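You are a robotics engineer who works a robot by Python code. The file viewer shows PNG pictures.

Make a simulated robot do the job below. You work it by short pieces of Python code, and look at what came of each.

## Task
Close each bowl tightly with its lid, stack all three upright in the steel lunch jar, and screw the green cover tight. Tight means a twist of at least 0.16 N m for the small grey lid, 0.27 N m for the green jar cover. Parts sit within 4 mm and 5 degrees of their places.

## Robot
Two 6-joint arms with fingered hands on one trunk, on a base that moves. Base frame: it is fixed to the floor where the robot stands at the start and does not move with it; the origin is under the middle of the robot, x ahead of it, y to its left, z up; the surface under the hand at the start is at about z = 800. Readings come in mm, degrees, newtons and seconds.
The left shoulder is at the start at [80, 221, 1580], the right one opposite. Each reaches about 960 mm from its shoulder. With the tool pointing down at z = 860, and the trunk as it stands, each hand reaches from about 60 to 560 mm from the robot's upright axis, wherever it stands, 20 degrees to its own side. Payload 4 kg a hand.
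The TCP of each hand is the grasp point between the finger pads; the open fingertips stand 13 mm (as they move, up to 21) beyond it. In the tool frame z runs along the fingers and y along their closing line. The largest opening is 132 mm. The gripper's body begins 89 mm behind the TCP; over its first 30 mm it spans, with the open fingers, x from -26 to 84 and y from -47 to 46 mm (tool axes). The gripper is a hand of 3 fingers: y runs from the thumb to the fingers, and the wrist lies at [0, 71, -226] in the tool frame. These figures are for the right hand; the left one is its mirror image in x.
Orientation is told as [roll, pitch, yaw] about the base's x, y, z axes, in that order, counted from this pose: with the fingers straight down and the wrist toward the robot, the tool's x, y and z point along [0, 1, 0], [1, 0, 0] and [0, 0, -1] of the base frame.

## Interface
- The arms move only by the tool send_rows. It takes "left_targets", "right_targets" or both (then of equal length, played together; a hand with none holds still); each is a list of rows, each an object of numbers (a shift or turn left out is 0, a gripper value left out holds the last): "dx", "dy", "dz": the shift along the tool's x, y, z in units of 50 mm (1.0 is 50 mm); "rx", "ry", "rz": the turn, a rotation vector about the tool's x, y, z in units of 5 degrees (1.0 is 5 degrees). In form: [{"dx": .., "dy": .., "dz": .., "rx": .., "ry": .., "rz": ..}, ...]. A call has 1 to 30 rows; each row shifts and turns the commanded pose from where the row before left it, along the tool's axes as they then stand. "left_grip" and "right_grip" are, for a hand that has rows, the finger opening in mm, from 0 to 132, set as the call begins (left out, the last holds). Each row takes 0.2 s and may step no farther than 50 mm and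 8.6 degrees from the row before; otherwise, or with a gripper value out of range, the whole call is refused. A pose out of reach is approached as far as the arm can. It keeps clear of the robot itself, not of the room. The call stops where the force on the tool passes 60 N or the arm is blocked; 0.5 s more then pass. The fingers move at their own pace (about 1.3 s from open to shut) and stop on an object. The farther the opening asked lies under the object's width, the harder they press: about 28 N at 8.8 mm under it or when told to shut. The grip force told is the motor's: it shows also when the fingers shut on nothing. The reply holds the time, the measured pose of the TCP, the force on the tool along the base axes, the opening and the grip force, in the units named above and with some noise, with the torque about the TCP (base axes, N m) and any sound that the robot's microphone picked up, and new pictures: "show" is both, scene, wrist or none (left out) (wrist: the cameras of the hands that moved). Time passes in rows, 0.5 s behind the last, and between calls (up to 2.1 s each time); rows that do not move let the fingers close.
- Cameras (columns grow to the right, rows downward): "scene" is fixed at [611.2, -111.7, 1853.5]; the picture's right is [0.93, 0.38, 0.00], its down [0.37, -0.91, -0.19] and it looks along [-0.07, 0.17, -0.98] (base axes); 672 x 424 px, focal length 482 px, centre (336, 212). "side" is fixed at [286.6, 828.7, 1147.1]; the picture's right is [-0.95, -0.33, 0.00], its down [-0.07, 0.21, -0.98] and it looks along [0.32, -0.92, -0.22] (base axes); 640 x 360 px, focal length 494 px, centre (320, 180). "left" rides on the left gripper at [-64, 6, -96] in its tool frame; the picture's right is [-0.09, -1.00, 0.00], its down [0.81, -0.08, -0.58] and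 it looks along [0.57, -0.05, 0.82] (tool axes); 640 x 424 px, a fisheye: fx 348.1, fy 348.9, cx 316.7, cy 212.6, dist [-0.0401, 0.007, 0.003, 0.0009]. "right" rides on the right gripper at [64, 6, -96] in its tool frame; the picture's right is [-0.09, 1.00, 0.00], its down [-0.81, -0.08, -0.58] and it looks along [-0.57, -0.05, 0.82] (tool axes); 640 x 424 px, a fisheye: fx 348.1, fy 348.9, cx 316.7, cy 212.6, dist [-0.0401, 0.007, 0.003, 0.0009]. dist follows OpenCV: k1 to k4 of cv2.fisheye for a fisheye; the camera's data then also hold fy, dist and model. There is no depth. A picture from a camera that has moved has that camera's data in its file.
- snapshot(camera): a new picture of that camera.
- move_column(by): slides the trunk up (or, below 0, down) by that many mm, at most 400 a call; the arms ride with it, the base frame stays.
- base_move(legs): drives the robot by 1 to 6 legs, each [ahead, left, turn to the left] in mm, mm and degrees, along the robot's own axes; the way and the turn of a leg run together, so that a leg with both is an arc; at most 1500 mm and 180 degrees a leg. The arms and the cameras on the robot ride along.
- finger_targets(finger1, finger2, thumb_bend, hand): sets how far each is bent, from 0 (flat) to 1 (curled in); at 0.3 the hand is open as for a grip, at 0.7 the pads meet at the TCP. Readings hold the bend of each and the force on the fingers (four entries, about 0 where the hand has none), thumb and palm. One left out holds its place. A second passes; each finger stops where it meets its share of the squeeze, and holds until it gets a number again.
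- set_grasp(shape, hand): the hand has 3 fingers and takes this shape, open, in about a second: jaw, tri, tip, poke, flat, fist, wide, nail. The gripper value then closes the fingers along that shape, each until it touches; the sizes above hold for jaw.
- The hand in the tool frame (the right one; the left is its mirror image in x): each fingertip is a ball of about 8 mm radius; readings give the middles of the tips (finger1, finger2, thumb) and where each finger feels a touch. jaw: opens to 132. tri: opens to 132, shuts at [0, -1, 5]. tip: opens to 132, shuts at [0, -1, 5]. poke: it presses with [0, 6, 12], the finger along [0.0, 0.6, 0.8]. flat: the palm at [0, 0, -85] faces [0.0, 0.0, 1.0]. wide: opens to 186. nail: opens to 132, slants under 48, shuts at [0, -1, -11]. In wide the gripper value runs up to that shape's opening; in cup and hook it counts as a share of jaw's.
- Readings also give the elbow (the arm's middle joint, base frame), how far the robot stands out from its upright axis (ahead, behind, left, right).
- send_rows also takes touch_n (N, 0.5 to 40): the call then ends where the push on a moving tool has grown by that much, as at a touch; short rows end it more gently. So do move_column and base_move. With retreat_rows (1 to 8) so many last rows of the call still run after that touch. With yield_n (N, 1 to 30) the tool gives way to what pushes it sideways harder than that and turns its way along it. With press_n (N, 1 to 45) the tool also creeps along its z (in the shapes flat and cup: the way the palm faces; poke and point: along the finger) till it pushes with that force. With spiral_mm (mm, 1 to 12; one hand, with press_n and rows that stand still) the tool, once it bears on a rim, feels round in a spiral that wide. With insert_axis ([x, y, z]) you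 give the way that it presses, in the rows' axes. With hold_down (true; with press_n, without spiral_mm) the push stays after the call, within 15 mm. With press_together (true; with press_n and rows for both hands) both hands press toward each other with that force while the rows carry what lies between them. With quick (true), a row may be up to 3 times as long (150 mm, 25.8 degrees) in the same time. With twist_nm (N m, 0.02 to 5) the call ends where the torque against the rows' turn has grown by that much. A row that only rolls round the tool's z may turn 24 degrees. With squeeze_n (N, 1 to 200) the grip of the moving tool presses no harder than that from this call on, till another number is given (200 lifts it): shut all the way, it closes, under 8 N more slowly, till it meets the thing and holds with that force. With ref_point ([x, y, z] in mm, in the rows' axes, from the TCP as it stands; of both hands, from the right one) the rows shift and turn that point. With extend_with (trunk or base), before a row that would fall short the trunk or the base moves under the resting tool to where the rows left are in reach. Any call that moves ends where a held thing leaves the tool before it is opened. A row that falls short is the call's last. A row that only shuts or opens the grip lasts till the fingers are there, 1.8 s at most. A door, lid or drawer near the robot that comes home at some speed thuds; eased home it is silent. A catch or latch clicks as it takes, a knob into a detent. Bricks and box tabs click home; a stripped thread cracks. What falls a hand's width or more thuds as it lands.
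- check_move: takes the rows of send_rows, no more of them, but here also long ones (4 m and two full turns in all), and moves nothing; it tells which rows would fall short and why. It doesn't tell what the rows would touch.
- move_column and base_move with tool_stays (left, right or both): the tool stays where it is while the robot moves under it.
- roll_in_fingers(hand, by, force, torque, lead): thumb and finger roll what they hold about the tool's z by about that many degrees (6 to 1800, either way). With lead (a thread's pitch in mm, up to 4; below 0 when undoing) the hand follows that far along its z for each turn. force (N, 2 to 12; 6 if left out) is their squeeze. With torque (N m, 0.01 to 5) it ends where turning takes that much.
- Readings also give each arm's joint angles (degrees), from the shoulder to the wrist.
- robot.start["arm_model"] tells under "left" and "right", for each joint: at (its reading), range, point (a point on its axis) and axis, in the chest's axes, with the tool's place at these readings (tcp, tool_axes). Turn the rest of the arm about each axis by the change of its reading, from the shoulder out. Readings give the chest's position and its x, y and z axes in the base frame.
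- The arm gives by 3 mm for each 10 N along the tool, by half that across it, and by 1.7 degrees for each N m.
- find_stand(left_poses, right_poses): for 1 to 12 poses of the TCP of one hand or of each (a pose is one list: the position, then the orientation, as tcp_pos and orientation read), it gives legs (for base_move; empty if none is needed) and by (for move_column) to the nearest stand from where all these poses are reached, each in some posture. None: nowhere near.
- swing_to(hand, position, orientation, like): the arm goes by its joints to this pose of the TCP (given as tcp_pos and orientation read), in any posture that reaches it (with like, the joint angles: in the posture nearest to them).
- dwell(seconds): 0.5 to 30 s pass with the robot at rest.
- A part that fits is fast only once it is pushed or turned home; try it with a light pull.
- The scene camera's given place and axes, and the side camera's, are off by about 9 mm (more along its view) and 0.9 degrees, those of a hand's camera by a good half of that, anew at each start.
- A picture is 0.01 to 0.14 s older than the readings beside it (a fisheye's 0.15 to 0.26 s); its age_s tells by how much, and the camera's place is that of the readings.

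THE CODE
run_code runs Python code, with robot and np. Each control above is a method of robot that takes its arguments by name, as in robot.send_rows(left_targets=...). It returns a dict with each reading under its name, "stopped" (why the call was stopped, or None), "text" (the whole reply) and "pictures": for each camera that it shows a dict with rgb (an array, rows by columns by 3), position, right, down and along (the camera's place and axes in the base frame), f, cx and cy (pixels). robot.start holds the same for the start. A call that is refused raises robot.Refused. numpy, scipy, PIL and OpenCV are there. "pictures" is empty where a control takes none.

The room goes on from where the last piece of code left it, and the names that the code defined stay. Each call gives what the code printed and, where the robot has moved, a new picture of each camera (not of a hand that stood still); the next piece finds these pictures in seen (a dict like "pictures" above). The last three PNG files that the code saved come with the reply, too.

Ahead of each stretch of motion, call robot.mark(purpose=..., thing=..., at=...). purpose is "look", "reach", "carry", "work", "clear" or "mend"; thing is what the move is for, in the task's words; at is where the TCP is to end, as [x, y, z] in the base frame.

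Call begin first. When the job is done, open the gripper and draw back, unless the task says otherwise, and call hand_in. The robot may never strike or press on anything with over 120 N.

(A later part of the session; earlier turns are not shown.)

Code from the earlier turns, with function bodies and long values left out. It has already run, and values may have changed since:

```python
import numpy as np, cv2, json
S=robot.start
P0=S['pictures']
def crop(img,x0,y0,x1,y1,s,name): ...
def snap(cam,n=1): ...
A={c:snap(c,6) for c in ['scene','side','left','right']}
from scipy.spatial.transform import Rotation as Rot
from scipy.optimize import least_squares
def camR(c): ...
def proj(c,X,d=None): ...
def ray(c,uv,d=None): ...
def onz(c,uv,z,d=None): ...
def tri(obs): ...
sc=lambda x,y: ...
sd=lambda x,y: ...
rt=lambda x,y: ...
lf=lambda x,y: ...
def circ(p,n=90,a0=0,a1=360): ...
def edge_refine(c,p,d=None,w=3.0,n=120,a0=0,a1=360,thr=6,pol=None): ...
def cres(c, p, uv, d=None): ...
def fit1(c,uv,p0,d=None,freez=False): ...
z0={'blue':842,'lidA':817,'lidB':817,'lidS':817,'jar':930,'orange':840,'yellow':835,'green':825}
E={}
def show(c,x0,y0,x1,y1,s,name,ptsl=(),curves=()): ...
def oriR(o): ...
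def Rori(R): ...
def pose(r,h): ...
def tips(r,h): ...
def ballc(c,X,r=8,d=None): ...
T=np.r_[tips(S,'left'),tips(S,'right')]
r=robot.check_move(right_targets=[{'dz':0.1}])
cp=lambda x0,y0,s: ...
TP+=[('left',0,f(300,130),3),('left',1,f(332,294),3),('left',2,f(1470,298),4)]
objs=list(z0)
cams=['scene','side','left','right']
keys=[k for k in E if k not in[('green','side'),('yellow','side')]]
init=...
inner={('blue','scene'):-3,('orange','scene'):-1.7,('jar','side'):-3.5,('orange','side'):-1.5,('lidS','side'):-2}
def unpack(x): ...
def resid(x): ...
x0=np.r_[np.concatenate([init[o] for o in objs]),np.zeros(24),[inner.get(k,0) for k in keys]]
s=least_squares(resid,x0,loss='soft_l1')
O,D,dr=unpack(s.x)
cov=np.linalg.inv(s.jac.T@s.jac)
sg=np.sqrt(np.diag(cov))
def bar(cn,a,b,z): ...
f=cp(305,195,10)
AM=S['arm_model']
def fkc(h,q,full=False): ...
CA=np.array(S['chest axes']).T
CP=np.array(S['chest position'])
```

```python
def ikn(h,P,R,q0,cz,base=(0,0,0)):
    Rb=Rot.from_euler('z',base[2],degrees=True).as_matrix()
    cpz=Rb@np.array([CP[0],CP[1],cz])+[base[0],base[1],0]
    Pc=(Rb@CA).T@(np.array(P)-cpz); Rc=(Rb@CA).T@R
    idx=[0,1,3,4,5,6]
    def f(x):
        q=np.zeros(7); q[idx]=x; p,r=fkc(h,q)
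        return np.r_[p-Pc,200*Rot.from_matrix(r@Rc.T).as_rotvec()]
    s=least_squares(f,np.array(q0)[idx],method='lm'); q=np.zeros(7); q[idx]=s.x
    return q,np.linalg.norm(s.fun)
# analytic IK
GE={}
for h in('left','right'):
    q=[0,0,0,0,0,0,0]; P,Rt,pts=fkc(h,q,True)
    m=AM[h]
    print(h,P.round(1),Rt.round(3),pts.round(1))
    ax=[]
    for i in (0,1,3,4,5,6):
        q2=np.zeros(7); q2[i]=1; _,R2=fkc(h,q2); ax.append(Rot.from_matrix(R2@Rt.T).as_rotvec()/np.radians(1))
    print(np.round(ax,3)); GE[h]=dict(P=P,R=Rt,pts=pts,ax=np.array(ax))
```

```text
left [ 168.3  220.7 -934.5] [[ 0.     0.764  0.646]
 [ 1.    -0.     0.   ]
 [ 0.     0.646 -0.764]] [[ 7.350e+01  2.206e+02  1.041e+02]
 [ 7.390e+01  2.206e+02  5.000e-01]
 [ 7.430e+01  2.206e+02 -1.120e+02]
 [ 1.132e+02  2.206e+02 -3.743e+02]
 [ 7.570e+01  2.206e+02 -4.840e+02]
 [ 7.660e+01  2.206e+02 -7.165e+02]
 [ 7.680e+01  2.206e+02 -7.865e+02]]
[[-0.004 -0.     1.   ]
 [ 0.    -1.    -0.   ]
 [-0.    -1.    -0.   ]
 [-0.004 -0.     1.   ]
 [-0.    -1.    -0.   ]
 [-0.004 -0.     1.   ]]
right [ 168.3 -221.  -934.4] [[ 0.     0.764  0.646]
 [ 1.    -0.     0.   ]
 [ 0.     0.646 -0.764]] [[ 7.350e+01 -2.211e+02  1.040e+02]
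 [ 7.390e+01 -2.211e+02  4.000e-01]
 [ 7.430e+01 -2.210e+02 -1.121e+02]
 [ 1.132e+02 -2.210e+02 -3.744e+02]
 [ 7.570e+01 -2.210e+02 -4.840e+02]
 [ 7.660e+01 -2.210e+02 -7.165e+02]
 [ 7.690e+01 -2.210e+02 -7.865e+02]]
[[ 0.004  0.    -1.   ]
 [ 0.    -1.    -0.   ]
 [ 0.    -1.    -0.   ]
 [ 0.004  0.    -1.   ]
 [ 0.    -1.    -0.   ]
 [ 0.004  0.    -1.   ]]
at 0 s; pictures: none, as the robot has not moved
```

```python
Ry=lambda a:np.array([[np.cos(a),0,np.sin(a)],[0,1,0],[-np.sin(a),0,np.cos(a)]])
Rz=lambda a:np.array([[np.cos(a),-np.sin(a),0],[np.sin(a),np.cos(a),0],[0,0,1]])
Rx=lambda a:np.array([[1,0,0],[0,np.cos(a),-np.sin(a)],[0,np.sin(a),np.cos(a)]])
LIM=np.array(AM['left']['range'])
def ik(h,P,R,cz,base=(0,0,0)):
    g=GE[h]; sg=1 if h=='left' else -1
    Rb=Rz(np.radians(base[2]))
    sh=Rb@(CA@g['pts'][1]+[CP[0],CP[1],cz])+[base[0],base[1],0]
    R0h=CA@g['R']; wt=g['R'].T@(g['pts'][5]-g['P'])
    W=Rb.T@(np.array(P)+R@wt-sh); Rl=Rb.T@R
    u=CA@(g['pts'][3]-g['pts'][1]); v=CA@(g['pts'][5]-g['pts'][3])
    L1,L2=np.linalg.norm(u),np.linalg.norm(v); a1=np.arctan2(u[0],-u[2]); a2=np.arctan2(v[0],-v[2])
    az=np.arctan2(W[1],W[0]); rho=np.hypot(W[0],W[1]); d=np.linalg.norm(W)
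    c=(d*d-L1*L1-L2*L2)/(2*L1*L2)
    if abs(c)>1: return []
    e=np.arccos(c); b=np.arctan2(rho,-W[2])-np.arctan2(L2*np.sin(e),L1+L2*np.cos(e))
    q2=b-a1; q4=e+a1-a2
    M=(Rz(az)@Ry(-(q2+q4))).T@Rl@R0h.T   # = Rz(s q5) Ry(-q6) Rz(s q7)
    out=[]
    for k in(1,-1):
        be=k*np.arccos(np.clip(M[2,2],-1,1))
        al=np.arctan2(k*M[1,2],k*M[0,2]); ga=np.arctan2(k*M[2,1],-k*M[2,0])
        q=np.degrees([sg*az,q2,0,q4,sg*al,-be,sg*ga])
        el=sh+Rb@Rz(az)@Ry(-q2)@u
        out.append((q,el,sh+Rb@W))
    return out
def marg(q): return min(min(q[i]-LIM[i,0],LIM[i,1]-q[i]) for i in(0,1,3,4,5,6))
for h in('left','right'): print([x[0].round(1) for x in ik(h,*pose(S,h),1580)],S[h+'_joint angles'])
def yawmap(h,P,cz,base=(0,0,0),m=3):
    s=['','']
    for y in range(-180,180,10):
        so=ik(h,P,oriR([0,0,y]),cz,base)
        for k in(0,1): s[k]+=('#' if so and marg(so[k][0])>m else '.')+(' ' if y%90==80 else '')
    return s
PL={'lidS':(722,-21,808),'orange':(415,-117,836),'lidB':(733,204,808),'blue':(595,291,838),'lidA':(508,174,808),'yellow':(565,-155,828),'green':(533,-302,836),'jarlo':(586,-7,845),'jartop':(586,-7,955),'jarover':(586,-7,1010)}
for cz in(1580,1450,1350,1250):
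    print('cz',cz,'   yaw -180..  -90..   0..   90..')
    for k,P in PL.items():
        print('%8s'%k,'L',yawmap('left',P,cz)[1],yawmap('left',P,cz)[0].count('#'),'| R',yawmap('right',P,cz)[1],yawmap('right',P,cz)[0].count('#'))
```

```text
[array([ 1.000e-01,  3.770e+01,  0.000e+00,  5.430e+01, -0.000e+00,
       -1.034e+02, -2.000e-01]), array([1.000e-01, 3.770e+01, 0.000e+00, 5.430e+01, 1.800e+02, 1.034e+02,
       1.798e+02])] [0.0, 36.6, 0.0, 56.8, 0.0, -104.6, 0.0]
[] [-4.4, 54.2, 0.0, 21.9, 3.1, -115.8, 4.8]
cz 1580    yaw -180..  -90..   0..   90..
    lidS L ......... ......... ......... .........  0 | R ......... ......... ......... .........  0
  orange L #######.. ......... ...###### ####..###  21 | R #...##### ########. ......### #########  35
    lidB L ......... ......... ......... .........  0 | R ......... ......... ......... .........  0
    blue L ..####### ......... ......... ...######  14 | R ......... ......... ......... .........  0
    lidA L .######## ###...... ......### ########.  23 | R ......... ......... ......... .........  0
  yellow L ......... ......... ......... .........  0 | R ..####### #........ ......... .########  17
   green L ......... ......... ......... .........  0 | R .######## ###...... .....#### #######..  24
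   jarlo L ###...... ......... ......... ..####..#  9 | R ##..####. ......... ......... ......###  10
  jartop L ######### ##....... ...###### #####....  24 | R #....#### #######.. .......## #########  25
 jarover L ######### ##....... ...###### #####....  24 | R .....#### #######.. ........# #########  24
cz 1450    yaw -180..  -90..   0..   90..
    lidS L ......... ......... ......... .........  0 | R ......... ......... ......... .........  0
  orange L ########. ......... ..####### ###....##  22 | R ....##### ####..... ......... #########  21
    lidB L ..#...... ......... ......... .......#.  4 | R ......... ......... ......... .........  0
    blue L ...###### ######... .....#### ########.  27 | R ......... ......... ......... .........  0
    lidA L ..####### ###...... .....#### #######..  23 | R ###....## #####.... ......... .....####  17
  yellow L ####..... ......... .......## ####....#  14 | R ...###### #####.... ......### ########.  25
   green L ......... ......... ......... .........  0 | R ..####### ###...... .....#### ######...  24
   jarlo L ######### ###...... ..####### #####....  26 | R #....#### ########. ......### #########  29
  jartop L .######## ......... ......### #####....  19 | R .....#### ####..... ......... .########  19
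 jarover L .######.. ......... .......## ####.....  16 | R .....#### ###...... ......... ...######  16
cz 1350    yaw -180..  -90..   0..   90..
    lidS L ####..... ......... ......... ..###....  10 | R ....##### ......... ......... .....####  11
  orange L ######... ......... ....##### ##.....##  18 | R .....#### ##....... ......... ..#######  16
    lidB L ...###### ......... ......... .######..  16 | R ......... ......... ......... .........  0
    blue L ....##### ###...... ......... ########.  19 | R ......... ......... ......... .........  2
    lidA L ..####### #........ ........# ######...  18 | R ##.....## ######### ##......# #########  29
  yellow L ######### ......... ..####### ###.....#  23 | R ....##### ##....... ......... ########.  18
   green L ##....... ......... .......## ##.....##  12 | R ..####### ......... ........# ######...  18
   jarlo L .######## ......... .....#### #####....  20 | R .....#### ####..... ......... .########  19
  jartop L .#####... ......... ........# ####.....  14 | R .....#### ##....... ......... ...######  15
 jarover L .####.... ......... ......... ####.....  12 | R .....#### #........ ......... .....####  11
cz 1250    yaw -180..  -90..   0..   90..
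    lidS L .######.. ......... ........# #####....  16 | R .....#### ###...... ......... .########  18
  orange L ####..... ......... ......### ##......#  14 | R .....#### ......... ......... .....####  11
    lidB L ...###### ###...... .......## #######..  21 | R ......... ......... ......... .........  0
    blue L ....##### ......... ......... ..######.  14 | R ###....## ##....... ......... ........#  10
    lidA L ..######. ......... ......... .#####...  14 | R ##.....## ######... ......... ....#####  18
  yellow L #######.. ......... .....#### ###.....#  18 | R ....##### ......... ......... ..######.  14
   green L #####.... ......... .....#### ##.....##  16 | R ..#####.. ......... ......... .#####...  12
   jarlo L .######.. ......... .......## ####.....  16 | R .....#### ##....... ......... ...######  15
  jartop L .###..... ......... ......... .###.....  9 | R .....#### ......... ......... ......###  9
 jarover L .##...... ......... ......... ..###....  6 | R .....##.. ......... ......... .......##  6
at 0 s; pictures: none, as the robot has not moved
```

```python
def seg(c,a,b,d,n=20): return proj(c,np.linspace(a,b,n),d)
pR,RR=pose(S,'right'); pL,RL=pose(S,'left')
WR=pR+RR@[0,71,-226]; WL=pL+RL@[0,71,-226]; print(WR,WL)
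u=np.array([np.cos(np.radians(75)),np.sin(np.radians(75)),0]); w0=np.array([861,138,0.])
cv=[]
for z in(800,1114,1169,1272): cv.append(seg(A['scene'],w0+u*-500+[0,0,z],w0+u*300+[0,0,z],D['scene']))
for W in(WR,WL): cv.append(ballc(A['scene'],W,50,D['scene']))
show(A['scene'],0,0,672,424,2,'a.png',curves=cv)
cv=[]
for z in(800,1114,1169,1272): cv.append(seg(A['side'],w0+u*-900+[0,0,z],w0+u*300+[0,0,z],D['side']))
for W in(WR,WL): cv.append(ballc(A['side'],W,50,D['side']))
show(A['side'],0,0,640,360,2,'b.png',curves=cv)
for z in(200,250,300): print(z,onz(A['scene'],[(105,210),(165,122),(255,152),(268,185),(213,272),(125,245)],z,D['scene']).round(0)[:,:2].tolist())
print(onz(A['side'],[(450,263),(478,228)],770,D['side']),onz(A['side'],[(478,228),(38,320)],800,D['side']))
```

```text
[ 730.99989186 -171.42391831 1269.5       ] [ 682.65250119  222.28001906 1281.51127436]
200 [[-270.0, -143.0], [-212.0, 229.0], [137.0, 247.0], [229.0, 152.0], [174.0, -199.0], [-149.0, -228.0]]
250 [[-243.0, -142.0], [-188.0, 219.0], [152.0, 236.0], [240.0, 144.0], [187.0, -197.0], [-126.0, -225.0]]
300 [[-217.0, -142.0], [-163.0, 209.0], [166.0, 225.0], [252.0, 136.0], [200.0, -194.0], [-103.0, -222.0]]
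[[ 329.94183644 -163.9158097   770.        ]
 [ 278.34898444 -424.32199184  770.        ]] [[ 279.14368292 -326.30239806  800.        ]
 [ 881.47290364  323.34518733  800.        ]]
at 0 s; pictures: a.png, b.png
```

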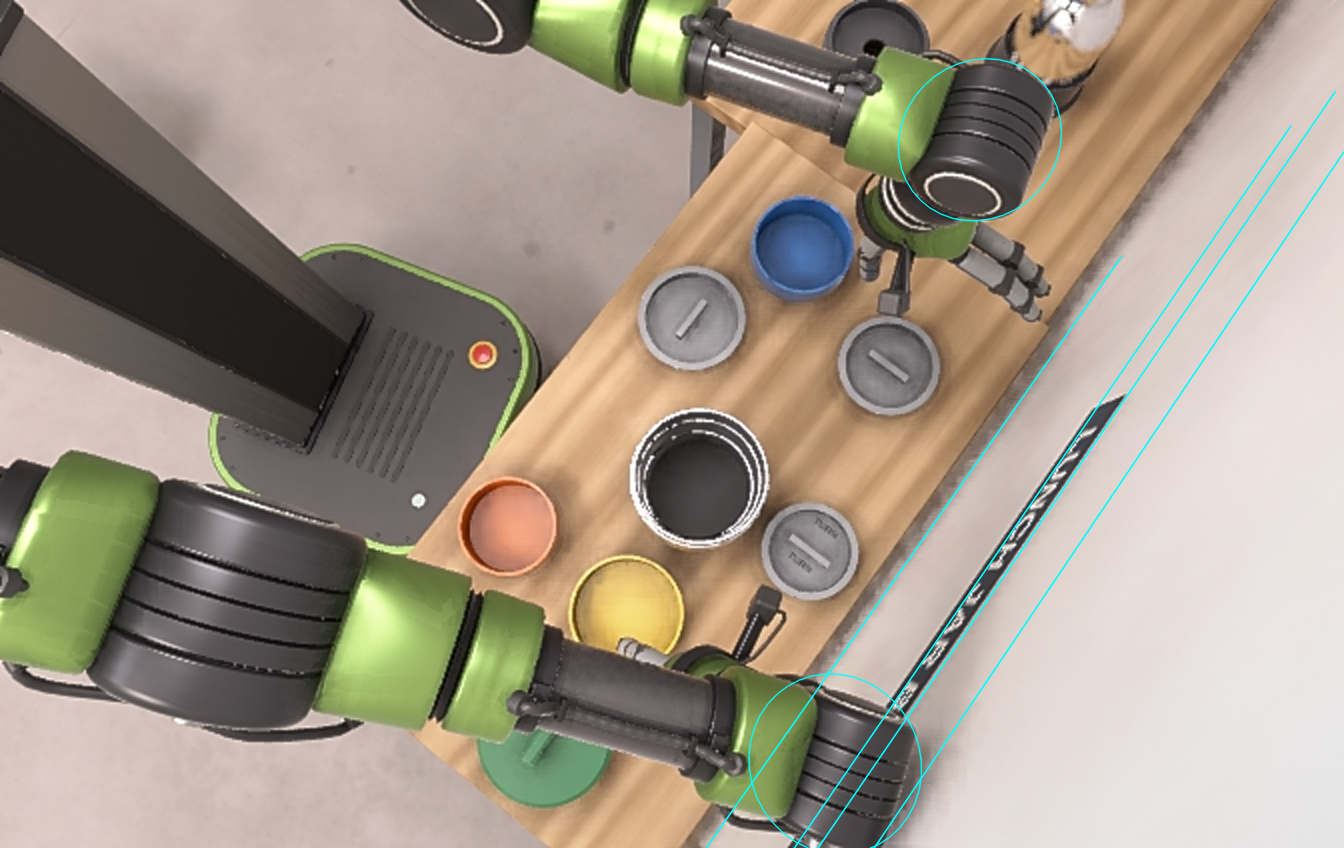

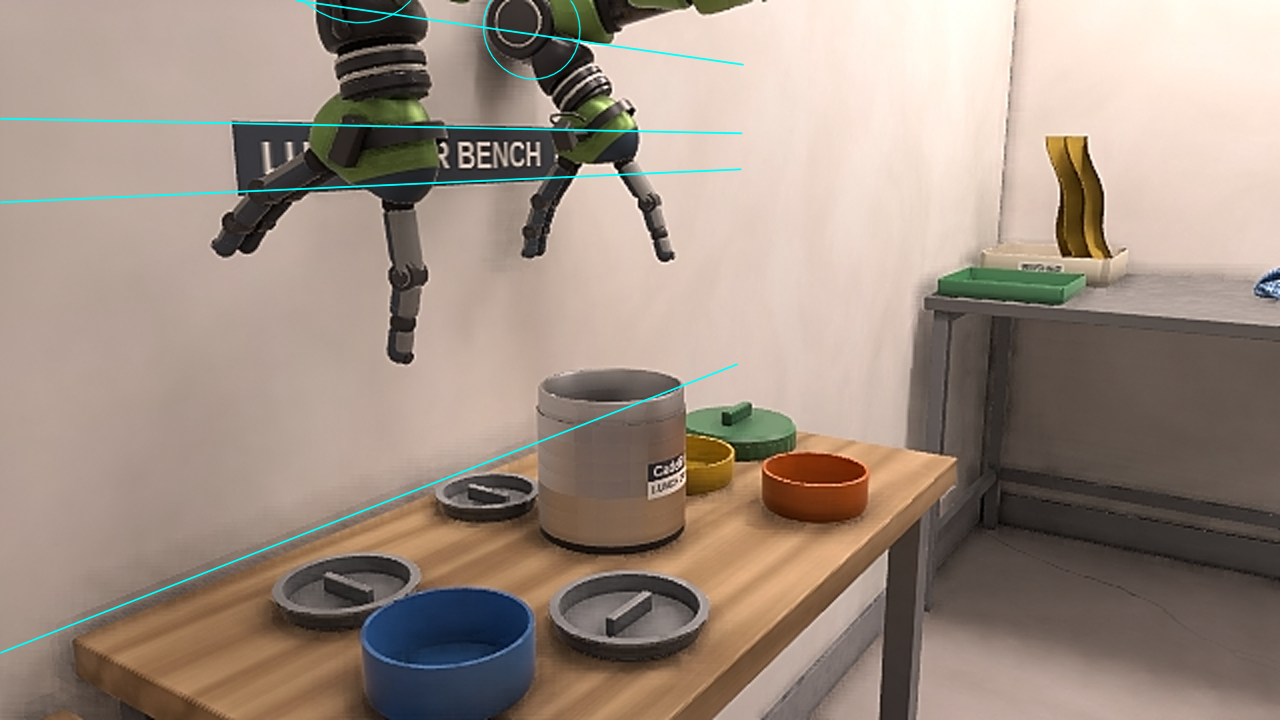

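```python
np.set_printoptions(suppress=True,linewidth=170)
def mg(h,P,y,cz,base):
    so=ik(h,P,oriR([0,0,y]),cz,base)
    if not so: return -99
    q=so[0][0]; return min(marg(q),(q[3]-15))
def rng(h,P,cz,base,m=2):
    ys=np.arange(-230,231,5); ok=[]
    az=np.degrees(np.arctan2(P[1]-base[1]-(221 if h=='left' else -221),P[0]-base[0]-80))
    best=(0,0); st=None
    for y in ys:
        g=abs(y-az)<178 and mg(h,P,y,cz,base)>m
        if g and st is None: st=y
        if (not g) and st is not None:
            if y-5-st>best[1]-best[0]: best=(st,y-5)
            st=None
    return tuple(int(b) for b in best)
low=[('left','B',(733,204,816),-107),('left','Bup',(680,240,900),-107),('left','blue',(595,291,846),-107),('right','A',(508,174,816),-14),('right','Aup',(490,140,900),-25),('right','yel',(565,-155,836),-100),('right','S',(722,-21,816),-105),('right','Sup',(722,-21,980),-105)]
for base in[(0,0,0),(40,0,0),(55,0,0),(70,0,0),(60,30,0),(70,60,0),(70,60,-10),(80,110,-15)]:
    print('base',base)
    for cz in(1340,1380,1420,1460):
        print('  ',cz,{n:int(mg(h,P,y,cz,base)) for h,n,P,y in low})
    for cz in(1540,1580):
        print('  ',cz,'orange',rng('right',(415,-117,842),cz,base),'coverbar',rng('right',(586,-7,957),cz,base),'coverrim',rng('right',(586,-7,938),cz,base),'jarlo',rng('right',(586,-7,850),cz,base),'blueL',rng('left',(595,291,846),cz,base))
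```

```text
base (0, 0, 0)
   1340 {'B': 21, 'Bup': 18, 'blue': 21, 'A': 2, 'Aup': -8, 'yel': 16, 'S': 22, 'Sup': 24}
   1380 {'B': -99, 'Bup': 23, 'blue': 26, 'A': 11, 'Aup': -4, 'yel': 21, 'S': -99, 'Sup': 29}
   1420 {'B': -99, 'Bup': 28, 'blue': 31, 'A': -99, 'Aup': 0, 'yel': 26, 'S': -99, 'Sup': 33}
   1460 {'B': -99, 'Bup': 33, 'blue': 36, 'A': -99, 'Aup': 6, 'yel': 32, 'S': -99, 'Sup': 32}
   1540 orange (-155, -20) coverbar (55, 195) coverrim (-150, -5) jarlo (-150, -70) blueL (-165, -65)
   1580 orange (-155, 190) coverbar (-150, -25) coverrim (-150, -40) jarlo (-150, -105) blueL (-165, -95)
base (40, 0, 0)
   1340 {'B': 28, 'Bup': 14, 'blue': 19, 'A': 0, 'Aup': -9, 'yel': 15, 'S': 40, 'Sup': 20}
   1380 {'B': 32, 'Bup': 19, 'blue': 24, 'A': 5, 'Aup': -5, 'yel': 20, 'S': 32, 'Sup': 24}
   1420 {'B': 18, 'Bup': 24, 'blue': 29, 'A': 13, 'Aup': 0, 'yel': 25, 'S': 18, 'Sup': 29}
   1460 {'B': -99, 'Bup': 29, 'blue': 34, 'A': -99, 'Aup': 4, 'yel': 30, 'S': -99, 'Sup': 34}
   1540 orange (-155, -25) coverbar (-145, -35) coverrim (-145, -25) jarlo (-145, -40) blueL (-165, -15)
   1580 orange (-155, 195) coverbar (-145, -5) coverrim (-145, 195) jarlo (-150, -70) blueL (-165, -65)
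base (55, 0, 0)
   1340 {'B': 26, 'Bup': 13, 'blue': 18, 'A': -1, 'Aup': -9, 'yel': 14, 'S': 38, 'Sup': 18}
   1380 {'B': 32, 'Bup': 18, 'blue': 23, 'A': 4, 'Aup': -5, 'yel': 19, 'S': 38, 'Sup': 23}
   1420 {'B': 27, 'Bup': 23, 'blue': 28, 'A': 11, 'Aup': 0, 'yel': 24, 'S': 27, 'Sup': 27}
   1460 {'B': 7, 'Bup': 28, 'blue': 34, 'A': 10, 'Aup': 4, 'yel': 29, 'S': 7, 'Sup': 32}
   1540 orange (65, 195) coverbar (-145, -35) coverrim (-145, -30) jarlo (-145, -25) blueL (-165, 180)
   1580 orange (-155, 195) coverbar (-145, -15) coverrim (-145, 195) jarlo (110, 200) blueL (-165, -50)
base (70, 0, 0)
   1340 {'B': 24, 'Bup': 12, 'blue': 18, 'A': -1, 'Aup': -9, 'yel': 14, 'S': 37, 'Sup': 17}
   1380 {'B': 30, 'Bup': 17, 'blue': 23, 'A': 3, 'Aup': -5, 'yel': 19, 'S': 42, 'Sup': 21}
   1420 {'B': 34, 'Bup': 22, 'blue': 28, 'A': 10, 'Aup': 0, 'yel': 24, 'S': 34, 'Sup': 26}
   1460 {'B': 20, 'Bup': 27, 'blue': 33, 'A': 18, 'Aup': 4, 'yel': 29, 'S': 20, 'Sup': 31}
   1540 orange (65, 195) coverbar (-145, -40) coverrim (-145, -30) jarlo (-145, 0) blueL (-165, 180)
   1580 orange (-150, 195) coverbar (-145, -20) coverrim (-145, -5) jarlo (-145, -45) blueL (-165, -30)
base (60, 30, 0)
   1340 {'B': 24, 'Bup': 11, 'blue': 16, 'A': -4, 'Aup': -12, 'yel': 12, 'S': 35, 'Sup': 16}
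   1380 {'B': 30, 'Bup': 16, 'blue': 21, 'A': 0, 'Aup': -8, 'yel': 16, 'S': 41, 'Sup': 20}
   1420 {'B': 27, 'Bup': 20, 'blue': 26, 'A': 7, 'Aup': -3, 'yel': 22, 'S': 32, 'Sup': 25}
   1460 {'B': 7, 'Bup': 26, 'blue': 31, 'A': 14, 'Aup': 1, 'yel': 27, 'S': 17, 'Sup': 29}
   1540 orange (-160, -30) coverbar (-150, -45) coverrim (-150, -35) jarlo (-150, 5) blueL (-165, 175)
   1580 orange (-160, 190) coverbar (-150, -25) coverrim (-150, -15) jarlo (-150, -45) blueL (-170, -40)
base (70, 60, 0)
   1340 {'B': 22, 'Bup': 9, 'blue': 13, 'A': -8, 'Aup': -15, 'yel': 9, 'S': 32, 'Sup': 13}
   1380 {'B': 27, 'Bup': 13, 'blue': 18, 'A': -2, 'Aup': -11, 'yel': 14, 'S': 37, 'Sup': 17}
   1420 {'B': 29, 'Bup': 18, 'blue': 23, 'A': 3, 'Aup': -6, 'yel': 19, 'S': 38, 'Sup': 22}
   1460 {'B': 11, 'Bup': 23, 'blue': 28, 'A': 10, 'Aup': -1, 'yel': 24, 'S': 26, 'Sup': 27}
   1540 orange (-165, -35) coverbar (-150, -50) coverrim (80, 190) jarlo (-150, 190) blueL (-170, 175)
   1580 orange (-165, 185) coverbar (-150, -35) coverrim (-150, -25) jarlo (-155, -30) blueL (-170, -25)
base (70, 60, -10)
   1340 {'B': 19, 'Bup': 7, 'blue': 13, 'A': -5, 'Aup': -14, 'yel': 11, 'S': 37, 'Sup': 17}
   1380 {'B': 24, 'Bup': 12, 'blue': 18, 'A': 0, 'Aup': -9, 'yel': 16, 'S': 31, 'Sup': 22}
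   1420 {'B': 29, 'Bup': 16, 'blue': 23, 'A': 6, 'Aup': -5, 'yel': 21, 'S': 18, 'Sup': 26}
   1460 {'B': 34, 'Bup': 21, 'blue': 29, 'A': 15, 'Aup': 0, 'yel': 26, 'S': -99, 'Sup': 31}
   1540 orange (-165, -35) coverbar (-150, -40) coverrim (70, 190) jarlo (-155, -35) blueL (-170, -20)
   1580 orange (-165, 185) coverbar (-150, -20) coverrim (-150, 190) jarlo (-155, -70) blueL (-170, 175)
base (80, 110, -15)
   1340 {'B': 15, 'Bup': 3, 'blue': 9, 'A': -9, 'Aup': -18, 'yel': 8, 'S': 35, 'Sup': 15}
   1380 {'B': 20, 'Bup': 8, 'blue': 14, 'A': -4, 'Aup': -13, 'yel': 13, 'S': 29, 'Sup': 20}
   1420 {'B': 25, 'Bup': 12, 'blue': 19, 'A': 2, 'Aup': -9, 'yel': 18, 'S': 13, 'Sup': 24}
   1460 {'B': 31, 'Bup': 17, 'blue': 24, 'A': 10, 'Aup': -3, 'yel': 23, 'S': -99, 'Sup': 29}
   1540 orange (-170, -40) coverbar (75, 185) coverrim (-155, -40) jarlo (-160, -35) blueL (-175, -40)
   1580 orange (-170, 175) coverbar (55, 185) coverrim (-160, 185) jarlo (-160, -70) blueL (-175, 170)
at 0 s; pictures: none, as the robot has not moved
```

```python
ST={'r':S}; LOG=[]
NW=np.array([0.966,-0.259,0]); WALL=796.
def basenow(): 
    b=ST['r']['robot x, y, heading']; return (b[0]+1.8,b[1]-2.5,b[2]-0.1)
def cznow(): return ST['r']['chest position'][2]
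def fk(h,q,cz=None,base=None):
    cz=cznow() if cz is None else cz; base=basenow() if base is None else base
    Rb=Rz(np.radians(base[2])); P,R=fkc(h,q); return Rb@(CA@P+[CP[0],CP[1],cz])+[base[0],base[1],0],Rb@CA@R
def cur(h): return pose(ST['r'],h)
def rows_from(p0,R0_,poses):
    rows=[]; p,R=np.array(p0,float),R0_
    for P,Q in poses:
        d=R.T@(P-p)/50; r=np.degrees(Rot.from_matrix(R.T@Q).as_rotvec())/5
        rows.append(dict(dx=float(d[0]),dy=float(d[1]),dz=float(d[2]),rx=float(r[0]),ry=float(r[1]),rz=float(r[2]))); p,R=P,Q
    return rows
def retime(dense,n=None,v=40,w=8.0,ramp=2.5):
    # dense list of (P,R) -> eased rows' poses
    c=[0]
    for (a,Ra),(b,Rb) in zip(dense[:-1],dense[1:]):
        c.append(c[-1]+max(np.linalg.norm(b-a)/v,np.degrees(Rot.from_matrix(Ra.T@Rb).magnitude())/w,1e-9))
    c=np.array(c); L=c[-1]
    def prof(n):
        k=np.arange(n)+1.0; s=np.minimum(1,np.minimum(k,n+1-k)/ramp); return s
    if n is None:
        n=1
        while prof(n).sum()<L: n+=1
    s=np.cumsum(prof(n)); s=s/s[-1]*L; out=[]
    for x in s:
        i=min(np.searchsorted(c,x,side='right')-1,len(dense)-2); t=(x-c[i])/(c[i+1]-c[i])
        a,Ra=dense[i]; b,Rb=dense[i+1]
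        out.append((a+(b-a)*t,Ra@Rot.from_rotvec(Rot.from_matrix(Ra.T@Rb).as_rotvec()*t).as_matrix()))
    return out
from scipy.interpolate import PchipInterpolator
def spline(wps,m=200):
    # wps rows: x,y,z,roll,pitch,yaw (yaw unwrapped)
    W=np.array(wps,float); d=np.r_[0,np.cumsum(np.sqrt(np.maximum(np.linalg.norm(np.diff(W[:,:3],axis=0),axis=1),np.abs(np.diff(W[:,3:],axis=0)).max(1)*3)+1e-6))]
    X=PchipInterpolator(d,W)(np.linspace(0,d[-1],m)); return [(x[:3],oriR(x[3:])) for x in X]
def jpath(h,P,R,m=100):
    p0,R0_=cur(h); q0=np.array(ST['r'][h+'_joint angles']); q1=ik(h,P,R,cznow(),basenow())[0][0]
    a,Ra=fk(h,q0); b,Rb=fk(h,q1); out=[]
    for t in np.linspace(0,1,m):
        p,Q=fk(h,q0+(q1-q0)*t)
        e=(1-t)*Rot.from_matrix(R0_@Ra.T).as_rotvec()+t*Rot.from_matrix(R@Rb.T).as_rotvec()
        out.append((p+(1-t)*(p0-a)+t*(np.array(P)-b),Rot.from_rotvec(e).as_matrix()@Q))
    return out
OBS={'jar':[586.5,-7,938,68.5]}
def body(h,P,R,op,cz,base):
    sx=1 if h=='right' else -1; y=op/2+8
    L=[('tip',[12,y,6],9),('tip',[-12,y,6],9),('tip',[0,-y,6],9),('knuckle',[12,max(y*.8,35),-45],13),('knuckle',[-12,max(y*.8,35),-45],13),('knuckle',[0,-max(y*.8,35),-45],13),('body',[0,5,-125],45),('cam',[sx*69,6,-104],15),('neck',[0,35,-180],42),('wrist',[0,71,-226],60)]
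    B=[(n,P+R@np.array(c,float),r) for n,c,r in L]
    so=ik(h,P,R,cz,base)
    if so:
        q,el,w=so[0]; B+=[('fore',w+(el-w)*t,45+20*t) for t in(.25,.5,.75)]+[('elbow',el,80)]
    return B,(so[0][0] if so else None)
def clr(c,r,o):
    dr=np.hypot(c[0]-o[0],c[1]-o[1])-o[3]; dz=c[2]-o[2]
    return (np.hypot(max(dr,0),max(dz,0)) if max(dr,dz)>0 else max(dr,dz))-r
def audit(h,poses,op=20,held=None,cz=None,base=None,other=None):
    cz=cznow() if cz is None else cz; base=basenow() if base is None else base
    res={}; ms=[]
    oh='left' if h=='right' else 'right'
    for i,(P,R) in enumerate(poses):
        B,q=body(h,P,R,op,cz,base); ms.append(-99 if q is None else int(min(marg(q),q[3]-15)))
        OB=body(oh,*(other[i] if other else cur(oh)),20,cz,base)[0]
        def put(k,v,n):
            if k not in res or v<res[k][0]: res[k]=(round(float(v)),n,i)
        for n,c,r in B:
            put('wall',WALL-c@NW-r,n); put('table',c[2]-r-800,n)
            for k,o in OBS.items(): put(k,clr(c,r,o),n)
            for n2,c2,r2 in OB: put('arm',np.linalg.norm(c-c2)-r-r2,n+'/'+n2)
        if held:
            c=P-[0,0,held[1]]; put('wall',WALL-c@NW-held[0],'held')
            for k,o in OBS.items(): put('held-'+k,clr(c,0,[o[0],o[1],o[2],o[3]+held[0]]),'held')
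    print(h,len(poses),'rows; margins',ms,res)
def rep(r,hs=('left','right')):
    ST['r']=r; LOG.append(r)
    print('t',r.get('time_s'),'stopped:',r['stopped'],'| chest z',r['chest position'][2],'base',r['robot x, y, heading'])
    for h in hs:
        if h+'_tcp_pos' in r:
            print(' ',h,r[h+'_tcp_pos'],r[h+'_orientation'],'F',r[h+'_wrist_force'],'T',r[h+'_wrist_torque'],'open',r[h+'_opening'],'grip',r[h+'_grasp_force'],r[h+'_finger forces'],'q',r[h+'_joint angles'])
    known=set(S.keys())
    ex={k:v for k,v in r.items() if k not in known}
    if ex: print('  extra',ex)
    return r
dR=jpath('right',[395,-45,1050],oriR([0,0,-52])); dL=jpath('left',[683,204,1035],oriR([0,0,-107]))
n=max(len(retime(dR)),len(retime(dL))); pRr=retime(dR,n); pLl=retime(dL,n)
audit('right',pRr,100,other=pLl); audit('left',pLl,100,other=pRr)
for a,b in zip(pRr,pLl): print(a[0].round(0),Rori(a[1]).round(0),b[0].round(0),Rori(b[1]).round(0))
rowsR=rows_from(*cur('right'),pRr); rowsL=rows_from(*cur('left'),pLl)
print(robot.check_move(right_targets=rowsR,left_targets=rowsL)['text'])
```

```text
right 16 rows; margins [-99, 1, 0, 0, 0, 0, 0, 0, 0, 0, -1, -1, -1, -1, -1, -1] {'wall': (-10, 'wrist', 0), 'table': (182, 'tip', 6), 'jar': (45, 'tip', 6), 'arm': (143, 'cam/fore', 15)}
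left 16 rows; margins [12, 13, 14, 15, 17, 18, 19, 21, 22, 23, 24, 26, 27, 28, 29, 30] {'wall': (76, 'tip', 4), 'table': (203, 'tip', 6), 'jar': (127, 'tip', 13), 'arm': (143, 'fore/cam', 15)}
[ 659. -166. 1039.] [-0. -1. -2.] [ 730.  220. 1049.] [  1. -29.  -3.]
[ 656. -156. 1031.] [-1. -2. -5.] [ 732.  215. 1048.] [  2. -30. -10.]
[ 650. -142. 1021.] [ -1.  -4. -10.] [ 734.  208. 1048.] [  4. -30. -19.]
[ 639. -129. 1014.] [ -1.  -6. -15.] [ 734.  202. 1046.] [  7. -30. -27.]
[ 624. -116. 1009.] [ -1.  -7. -19.] [ 733.  197. 1045.] [  9. -28. -36.]
[ 606. -103. 1005.] [ -0.  -7. -24.] [ 731.  192. 1043.] [ 10. -27. -44.]
[ 584.  -92. 1005.] [  0.  -7. -29.] [ 728.  189. 1041.] [ 11. -25. -52.]
[ 561.  -82. 1006.] [  1.  -7. -33.] [ 723.  186. 1040.] [ 12. -22. -59.]
[ 538.  -74. 1009.] [  1.  -7. -37.] [ 719.  185. 1038.] [ 12. -19. -67.]
[ 515.  -67. 1013.] [  1.  -6. -40.] [ 713.  184. 1036.] [ 12. -16. -74.]
[ 492.  -61. 1018.] [  1.  -5. -43.] [ 707.  186. 1034.] [ 11. -13. -80.]
[ 469.  -56. 1024.] [  1.  -4. -45.] [ 701.  188. 1033.] [  9. -10. -87.]
[ 446.  -51. 1032.] [  1.  -3. -48.] [ 695.  192. 1033.] [  7.  -7. -93.]
[ 422.  -48. 1040.] [  1.  -1. -50.] [ 690.  197. 1033.] [   4.   -3. -100.]
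[ 404.  -46. 1046.] [  0.  -0. -51.] [ 685.  201. 1034.] [   1.   -1. -105.]
[ 395.  -45. 1050.] [  0.   0. -52.] [ 683.  204. 1035.] [   0.   -0. -107.]
right hand would fall short: row 4, 5, 6, 7, 8, 9, 10, 11, 12, 13, 14, 15, 16 (row 4: joint 5 at its end (1 is at the shoulder); short by 19.0 mm and 5.0 degrees; no clear posture reaches the last pose from here; it does with the base 100.0 mm ahead and 0.0 to the left; it does with the tool turned by [15.0, -2.0, 0.0] degrees about the base axes; with extend_with the robot looks for a place from which the rows are in reach)
left fingertips at the last pose, as now bent (base frame): [[648.0, 135.0, 1031.0], [671.0, 128.0, 1031.0], [703.0, 274.0, 1032.0]]
right fingertips at the last pose, as now bent (base frame): [[447.0, -96.0, 1047.0], [428.0, -111.0, 1047.0], [346.0, 14.0, 1048.0]]
at 0 s; pictures: scene, side
```

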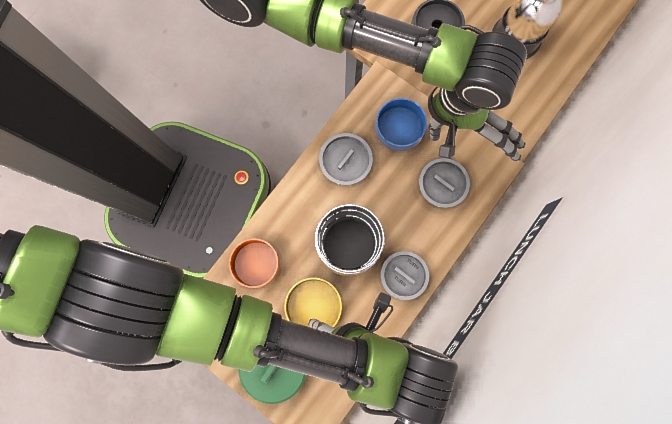

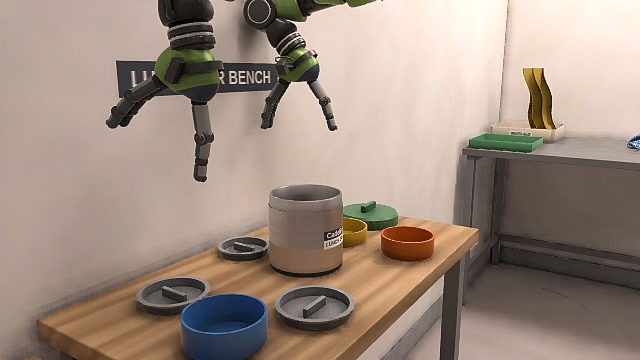

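```python
def chk(h,poses):
    t=robot.check_move(**{h+'_targets':rows_from(*cur(h),poses)})['text']; return t
def qpath(h,q1,n=10):
    q0=np.array(ST['r'][h+'_joint angles']); a,Ra=fk(h,q0); p0,R0_=cur(h); out=[]
    for t in np.linspace(0,1,n+1)[1:]:
        p,Q=fk(h,q0+(np.array(q1)-q0)*t); out.append((p+(p0-a),R0_@Ra.T@Q))
    return out
for q6 in(-108,-110,-111,-112,-113,-114,-115):
    print(q6,chk('left',qpath('left',[0,30,0,60,0,q6,0]))[:130].replace('\n',' | '))
for q7 in(160,164,167,169,171):
    print(q7,chk('left',qpath('left',[0,30,0,60,0,-90,q7],25))[:130].replace('\n',' | '))
for q4 in(25,20,15,12,9):
    print(q4,chk('left',qpath('left',[0,30,0,q4,0,-90,0],10))[:130].replace('\n',' | '))
```

```text
-108 every row is in reach | left fingertips at the last pose, as now bent (base frame): [[734.0, 209.0, 1021.0], [734.0, 233.0, 1021.0],
-110 every row is in reach | left fingertips at the last pose, as now bent (base frame): [[727.0, 209.0, 1018.0], [727.0, 233.0, 1018.0],
-111 every row is in reach | left fingertips at the last pose, as now bent (base frame): [[723.0, 209.0, 1017.0], [723.0, 233.0, 1017.0],
-112 every row is in reach | left fingertips at the last pose, as now bent (base frame): [[719.0, 209.0, 1016.0], [719.0, 233.0, 1016.0],
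-113 every row is in reach | left fingertips at the last pose, as now bent (base frame): [[716.0, 209.0, 1014.0], [716.0, 233.0, 1014.0],
-114 every row is in reach | left fingertips at the last pose, as now bent (base frame): [[712.0, 209.0, 1013.0], [712.0, 233.0, 1013.0],
-115 every row is in reach | left fingertips at the last pose, as now bent (base frame): [[708.0, 209.0, 1012.0], [708.0, 233.0, 1012.0],
160 every row is in reach | left fingertips at the last pose, as now bent (base frame): [[507.0, 283.0, 1060.0], [499.0, 261.0, 1060.0],
164 every row is in reach | left fingertips at the last pose, as now bent (base frame): [[503.0, 274.0, 1060.0], [497.0, 250.0, 1060.0],
167 every row is in reach | left fingertips at the last pose, as now bent (base frame): [[501.0, 266.0, 1059.0], [495.0, 243.0, 1059.0],
169 every row is in reach | left fingertips at the last pose, as now bent (base frame): [[499.0, 261.0, 1059.0], [495.0, 237.0, 1059.0],
171 every row is in reach | left fingertips at the last pose, as now bent (base frame): [[498.0, 256.0, 1059.0], [494.0, 232.0, 1059.0],
25 every row is in reach | left fingertips at the last pose, as now bent (base frame): [[585.0, 209.0, 815.0], [585.0, 233.0, 815.0], [
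20 every row is in reach | left fingertips at the last pose, as now bent (base frame): [[544.0, 208.0, 792.0], [544.0, 232.0, 792.0], [
15 left hand would fall short: row 9 (row 9: the arm is stretched; short by 10.0 mm and 1.0 degrees; the last pose is in reach with t
12 left hand would fall short: row 9 (row 9: the arm is stretched; short by 22.0 mm and 2.0 degrees; the last pose is in reach with t
9 left hand would fall short: row 9 (row 9: the arm is stretched; short by 35.0 mm and 3.0 degrees; the last pose is in reach with t
at 0 s; pictures: scene, side
```

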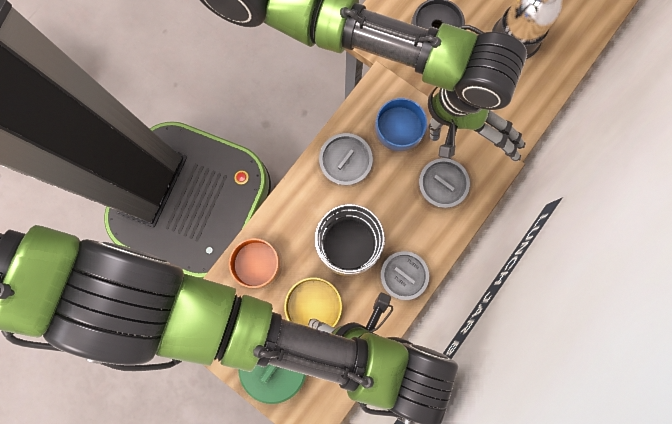

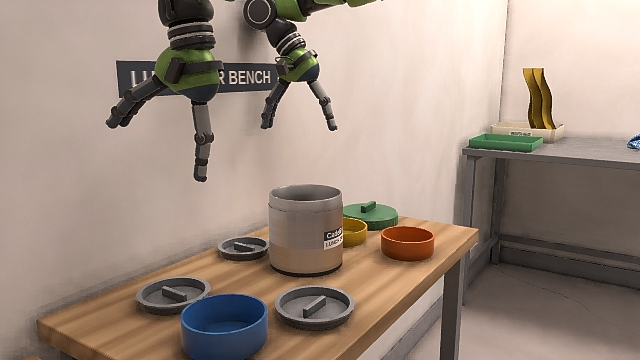

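```python
def jpath(h,P,R,m=100,bump=None):
    p0,R0_=cur(h); q0=np.array(ST['r'][h+'_joint angles']); q1=ik(h,P,R,cznow(),basenow())[0][0]
    a,Ra=fk(h,q0); b,Rb=fk(h,q1); out=[]
    for t in np.linspace(0,1,m):
        q=q0+(q1-q0)*t
        if bump is not None: q=q+np.array(bump)*np.sin(np.pi*t**0.6)
        p,Q=fk(h,q)
        e=(1-t)*Rot.from_matrix(R0_@Ra.T).as_rotvec()+t*Rot.from_matrix(R@Rb.T).as_rotvec()
        out.append((p+(1-t)*(p0-a)+t*(np.array(P)-b),Rot.from_rotvec(e).as_matrix()@Q))
    return out
dR=jpath('right',[395,-45,1045],oriR([0,0,-68]),bump=[0,-3,0,8,0,7,0])
dL=spline([[*cur('left')[0],0,-28.6,0],[683,204,1030,0,0,-107]])
n=max(len(retime(dR)),len(retime(dL))); pRr=retime(dR,n); pLl=retime(dL,n)
audit('right',pRr,100,other=pLl); audit('left',pLl,100,other=pRr)
for a,b in zip(pRr,pLl): print(a[0].round(0),Rori(a[1]).round(0),round((a[0]+a[1]@[0,71,-226])@NW),b[0].round(0),Rori(b[1]).round(0))
rowsR=rows_from(*cur('right'),pRr); rowsL=rows_from(*cur('left'),pLl)
print(robot.check_move(right_targets=rowsR,left_targets=rowsL)['text'])
for cz in (1420,1440,1455):
  print(cz,[ (n,ik(h,P,oriR([0,0,y]),cz,(50,0,0))[0][0].round(0).tolist()) for h,n,P,y in low if n in('B','A','S')])
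```

```text
right 16 rows; margins [-99, 5, 6, 8, 9, 9, 10, 10, 10, 10, 10, 9, 9, 9, 9, 9] {'wall': (-13, 'wrist', 0), 'table': (182, 'tip', 7), 'jar': (44, 'tip', 7), 'arm': (146, 'body/fore', 15)}
left 16 rows; margins [11, 10, 10, 10, 10, 11, 13, 14, 16, 18, 20, 22, 24, 27, 29, 30] {'wall': (86, 'tip', 0), 'table': (207, 'tip', 0), 'jar': (126, 'tip', 15), 'arm': (146, 'fore/body', 15)}
[ 669. -169. 1041.] [ 0. -3. -1.] 749 [ 727.  222. 1049.] [  0. -28.  -3.]
[ 681. -163. 1036.] [-0. -7. -3.] 742 [ 725.  221. 1048.] [  0. -26.  -9.]
[ 690. -153. 1030.] [  0. -12.  -8.] 729 [ 722.  219. 1046.] [  0. -24. -16.]
[ 691. -142. 1025.] [  1. -16. -13.] 712 [ 718.  218. 1045.] [  0. -22. -24.]
[ 684. -131. 1021.] [  3. -18. -20.] 691 [ 715.  217. 1044.] [  0. -20. -31.]
[ 670. -119. 1018.] [  5. -19. -26.] 667 [ 712.  216. 1042.] [  0. -18. -39.]
[ 648. -107. 1015.] [  7. -19. -33.] 640 [ 709.  214. 1041.] [  0. -16. -46.]
[ 621.  -95. 1014.] [  8. -17. -40.] 612 [ 706.  213. 1040.] [  0. -14. -54.]
[ 590.  -85. 1014.] [  8. -15. -46.] 583 [ 703.  212. 1038.] [  0. -12. -61.]
[ 559.  -76. 1015.] [  8. -13. -50.] 557 [ 699.  211. 1037.] [  0. -10. -68.]
[ 527.  -68. 1018.] [  7. -10. -55.] 532 [ 696.  209. 1036.] [  0.  -8. -76.]
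[ 495.  -61. 1022.] [  6.  -8. -58.] 508 [ 693.  208. 1034.] [  0.  -6. -83.]
[ 464.  -55. 1028.] [  5.  -5. -62.] 484 [ 690.  207. 1033.] [  0.  -4. -91.]
[ 432.  -50. 1035.] [  3.  -3. -65.] 462 [ 687.  206. 1032.] [  0.  -2. -98.]
[ 407.  -47. 1041.] [  1.  -1. -67.] 445 [ 684.  205. 1031.] [   0.   -1. -104.]
[ 395.  -45. 1045.] [  0.   0. -68.] 436 [ 683.  204. 1030.] [   0.    0. -107.]
every row is in reach
left fingertips at the last pose, as now bent (base frame): [[648.0, 135.0, 1026.0], [671.0, 128.0, 1026.0], [703.0, 274.0, 1027.0]]
right fingertips at the last pose, as now bent (base frame): [[431.0, -109.0, 1042.0], [409.0, -118.0, 1042.0], [364.0, 24.0, 1043.0]]
1420 [('B', [-8.0, 38.0, 0.0, 40.0, -41.0, -75.0, -89.0]), ('A', [-40.0, 37.0, 0.0, 42.0, 32.0, -103.0, 55.0]), ('S', [-13.0, 38.0, 0.0, 40.0, 40.0, -63.0, 104.0])]
1440 [('B', [-8.0, 41.0, 0.0, 32.0, -42.0, -71.0, -85.0]), ('A', [-40.0, 39.0, 0.0, 34.0, 32.0, -98.0, 52.0]), ('S', [-13.0, 41.0, 0.0, 31.0, 42.0, -59.0, 100.0])]
1455 [('B', [-8.0, 45.0, 0.0, 20.0, -44.0, -66.0, -80.0]), ('A', [-40.0, 43.0, 0.0, 25.0, 31.0, -94.0, 49.0]), ('S', [-13.0, 45.0, 0.0, 20.0, 45.0, -54.0, 94.0])]
at 0 s; pictures: scene, side
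```

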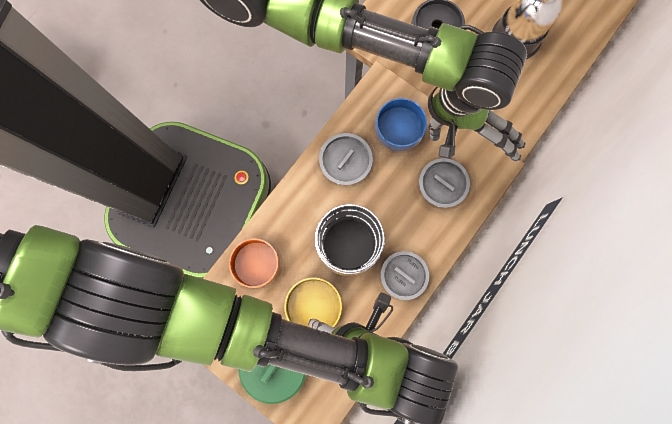

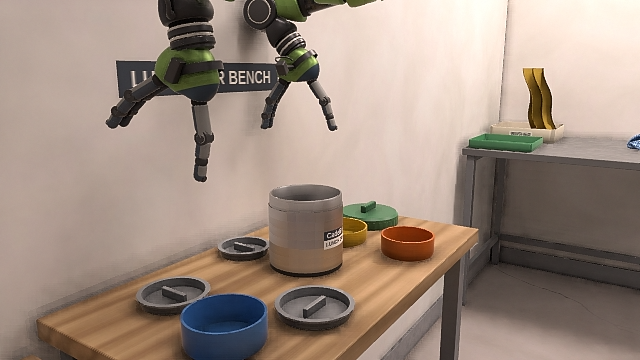

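```python
dR=spline([[*cur('right')[0],0,0,0],[652,-156,1036,0,-13,-8],[570,-92,1022,6,-15,-41],[395,-45,1045,0,0,-68]])
n=max(len(retime(dR)),len(retime(dL))); pRr=retime(dR,n); pLl=retime(dL,n)
audit('right',pRr[1:],132,other=pLl[1:])
rowsR=rows_from(*cur('right'),pRr); rowsL=rows_from(*cur('left'),pLl)
t=robot.check_move(right_targets=rowsR,left_targets=rowsL)['text']; print(t)
if t.startswith('every'):
    robot.mark(purpose='reach',thing='lid of the blue bowl',at=[733,204,816])
    r=rep(robot.send_rows(left_targets=rowsL,right_targets=rowsR,left_grip=17,right_grip=17))
    print(r['text'])
```

```text
right 15 rows; margins [-4, -3, -2, -1, 0, 0, 2, 4, 6, 7, 8, 8, 8, 8, 9] {'wall': (14, 'wrist', 0), 'table': (188, 'tip', 7), 'jar': (51, 'tip', 7), 'arm': (146, 'body/fore', 14)}
right hand would fall short: row 2, 3, 4, 5, 6, 7, 8, 9, 10, 11, 12, 13, 14, 15 (row 2: joint 5 at its end (1 is at the shoulder); short by 4.0 mm and 4.0 degrees; another posture of the arm reaches the last pose; with extend_with the robot looks for a place from which the rows are in reach)
left fingertips at the last pose, as now bent (base frame): [[648.0, 135.0, 1026.0], [671.0, 128.0, 1026.0], [703.0, 274.0, 1027.0]]
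right fingertips at the last pose, as now bent (base frame): [[431.0, -110.0, 1042.0], [409.0, -119.0, 1042.0], [364.0, 24.0, 1043.0]]
at 0 s; pictures: scene, side
```

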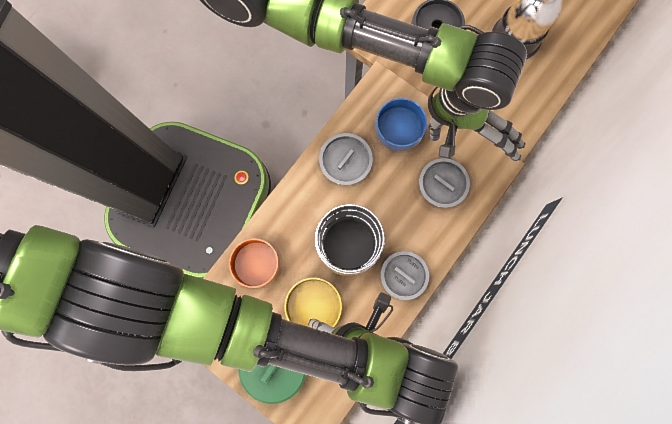

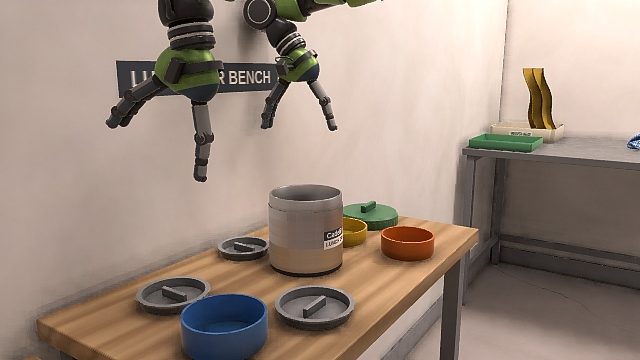

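```python
dR=jpath('right',[395,-45,1045],oriR([0,0,-68]),bump=[0,-3,0,8,0,5,0])
n=max(len(retime(dR)),len(retime(dL))); pRr=retime(dR,n); pLl=retime(dL,n)
audit('right',pRr[2:],132,other=pLl[2:])
rowsR=rows_from(*cur('right'),pRr); rowsL=rows_from(*cur('left'),pLl)
t=robot.check_move(right_targets=rowsR,left_targets=rowsL)['text']; print(t)
if t.startswith('every'):
    robot.mark(purpose='reach',thing='lid of the blue bowl',at=[733,204,816])
    r=rep(robot.send_rows(left_targets=rowsL,right_targets=rowsR,left_grip=17,right_grip=17))
    print(r['text'])
```

```text
right 14 rows; margins [5, 6, 7, 7, 8, 8, 8, 9, 9, 9, 9, 9, 9, 9] {'wall': (9, 'wrist', 0), 'table': (177, 'tip', 4), 'jar': (39, 'tip', 4), 'arm': (146, 'body/fore', 13)}
every row is in reach
left fingertips at the last pose, as now bent (base frame): [[648.0, 135.0, 1026.0], [671.0, 128.0, 1026.0], [703.0, 274.0, 1027.0]]
right fingertips at the last pose, as now bent (base frame): [[431.0, -109.0, 1042.0], [408.0, -118.0, 1042.0], [364.0, 24.0, 1043.0]]
t 4.5 stopped: None | chest z 1579.3 base [-1.8, 2.5, 0.1]
  left [680.7, 201.2, 1031.0] [0.2, 0.2, -106.6] F [0.6, -0.2, 0.2] T [0.04, -0.04, 0.0] open 17.3 grip 0.1 [0.1, 0.0, 0.0, 0.0, 0.0, 0.0] q [-8.5, 33.9, 0.0, 57.2, -39.8, -85.4, -96.8]
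  right [391.0, -45.8, 1047.0] [-0.1, 0.0, -67.7] F [0.0, 0.4, -1.1] T [0.0, 0.04, 0.01] open 16.0 grip 0.0 [0.1, 0.0, 0.0, 0.0, 0.0, 0.0] q [-18.2, -3.2, 0.0, 111.5, 41.9, -106.5, 98.9]
  extra {"left joints allow a turn about the tool's z of": [60.0, -50.0], "right joints allow a turn about the tool's z of": [70.0, -10.0]}
time_s: 4.5
left_tcp_pos: [680.7, 201.2, 1031.0]
left_orientation: [0.2, 0.2, -106.6]
left_wrist_force: [0.6, -0.2, 0.2]
left_wrist_torque: [0.04, -0.04, 0.0]
left_opening: 17.3
left_grasp_force: 0.1
left_shape: jaw
left_bend: [0.65, 0.65, 0.65]
left_finger forces: [0.1, 0.0, 0.0, 0.0, 0.0, 0.0]
left_fingertips: [[-12.4, 15.5, 5.1], [10.9, 15.7, 5.0], [-0.1, -18.3, 3.8]]
left_joint angles: [-8.5, 33.9, 0.0, 57.2, -39.8, -85.4, -96.8]
left_elbow: [315.3, 186.8, 1287.3]
right_tcp_pos: [391.0, -45.8, 1047.0]
right_orientation: [-0.1, 0.0, -67.7]
right_wrist_force: [0.0, 0.4, -1.1]
right_wrist_torque: [0.0, 0.04, 0.01]
right_opening: 16.0
right_grasp_force: 0.0
right_shape: jaw
right_bend: [0.65, 0.65, 0.65]
right_finger forces: [0.1, 0.0, 0.0, 0.0, 0.0, 0.0]
right_fingertips: [[12.1, 15.9, 5.3], [-12.0, 16.1, 5.5], [0.0, -18.3, 4.5]]
right_joint angles: [-18.2, -3.2, 0.0, 111.5, 41.9, -106.5, 98.9]
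right_elbow: [98.4, -216.3, 1201.0]
left joints allow a turn about the tool's z of: [60.0, -50.0]
right joints allow a turn about the tool's z of: [70.0, -10.0]
trunk travel left (down, up): [-832.0, 8.0]
robot x, y, heading: [-1.8, 2.5, 0.1]
stands out: [718.0, 290.0, 302.0, 311.0]
chest position: [5.2, 0.4, 1579.3]
chest axes: [[1.0, 0.0, -0.0025], [0.0, 1.0, -0.0001], [0.0025, 0.0001, 1.0]]
at 4 s; pictures: scene, right, left, side
```

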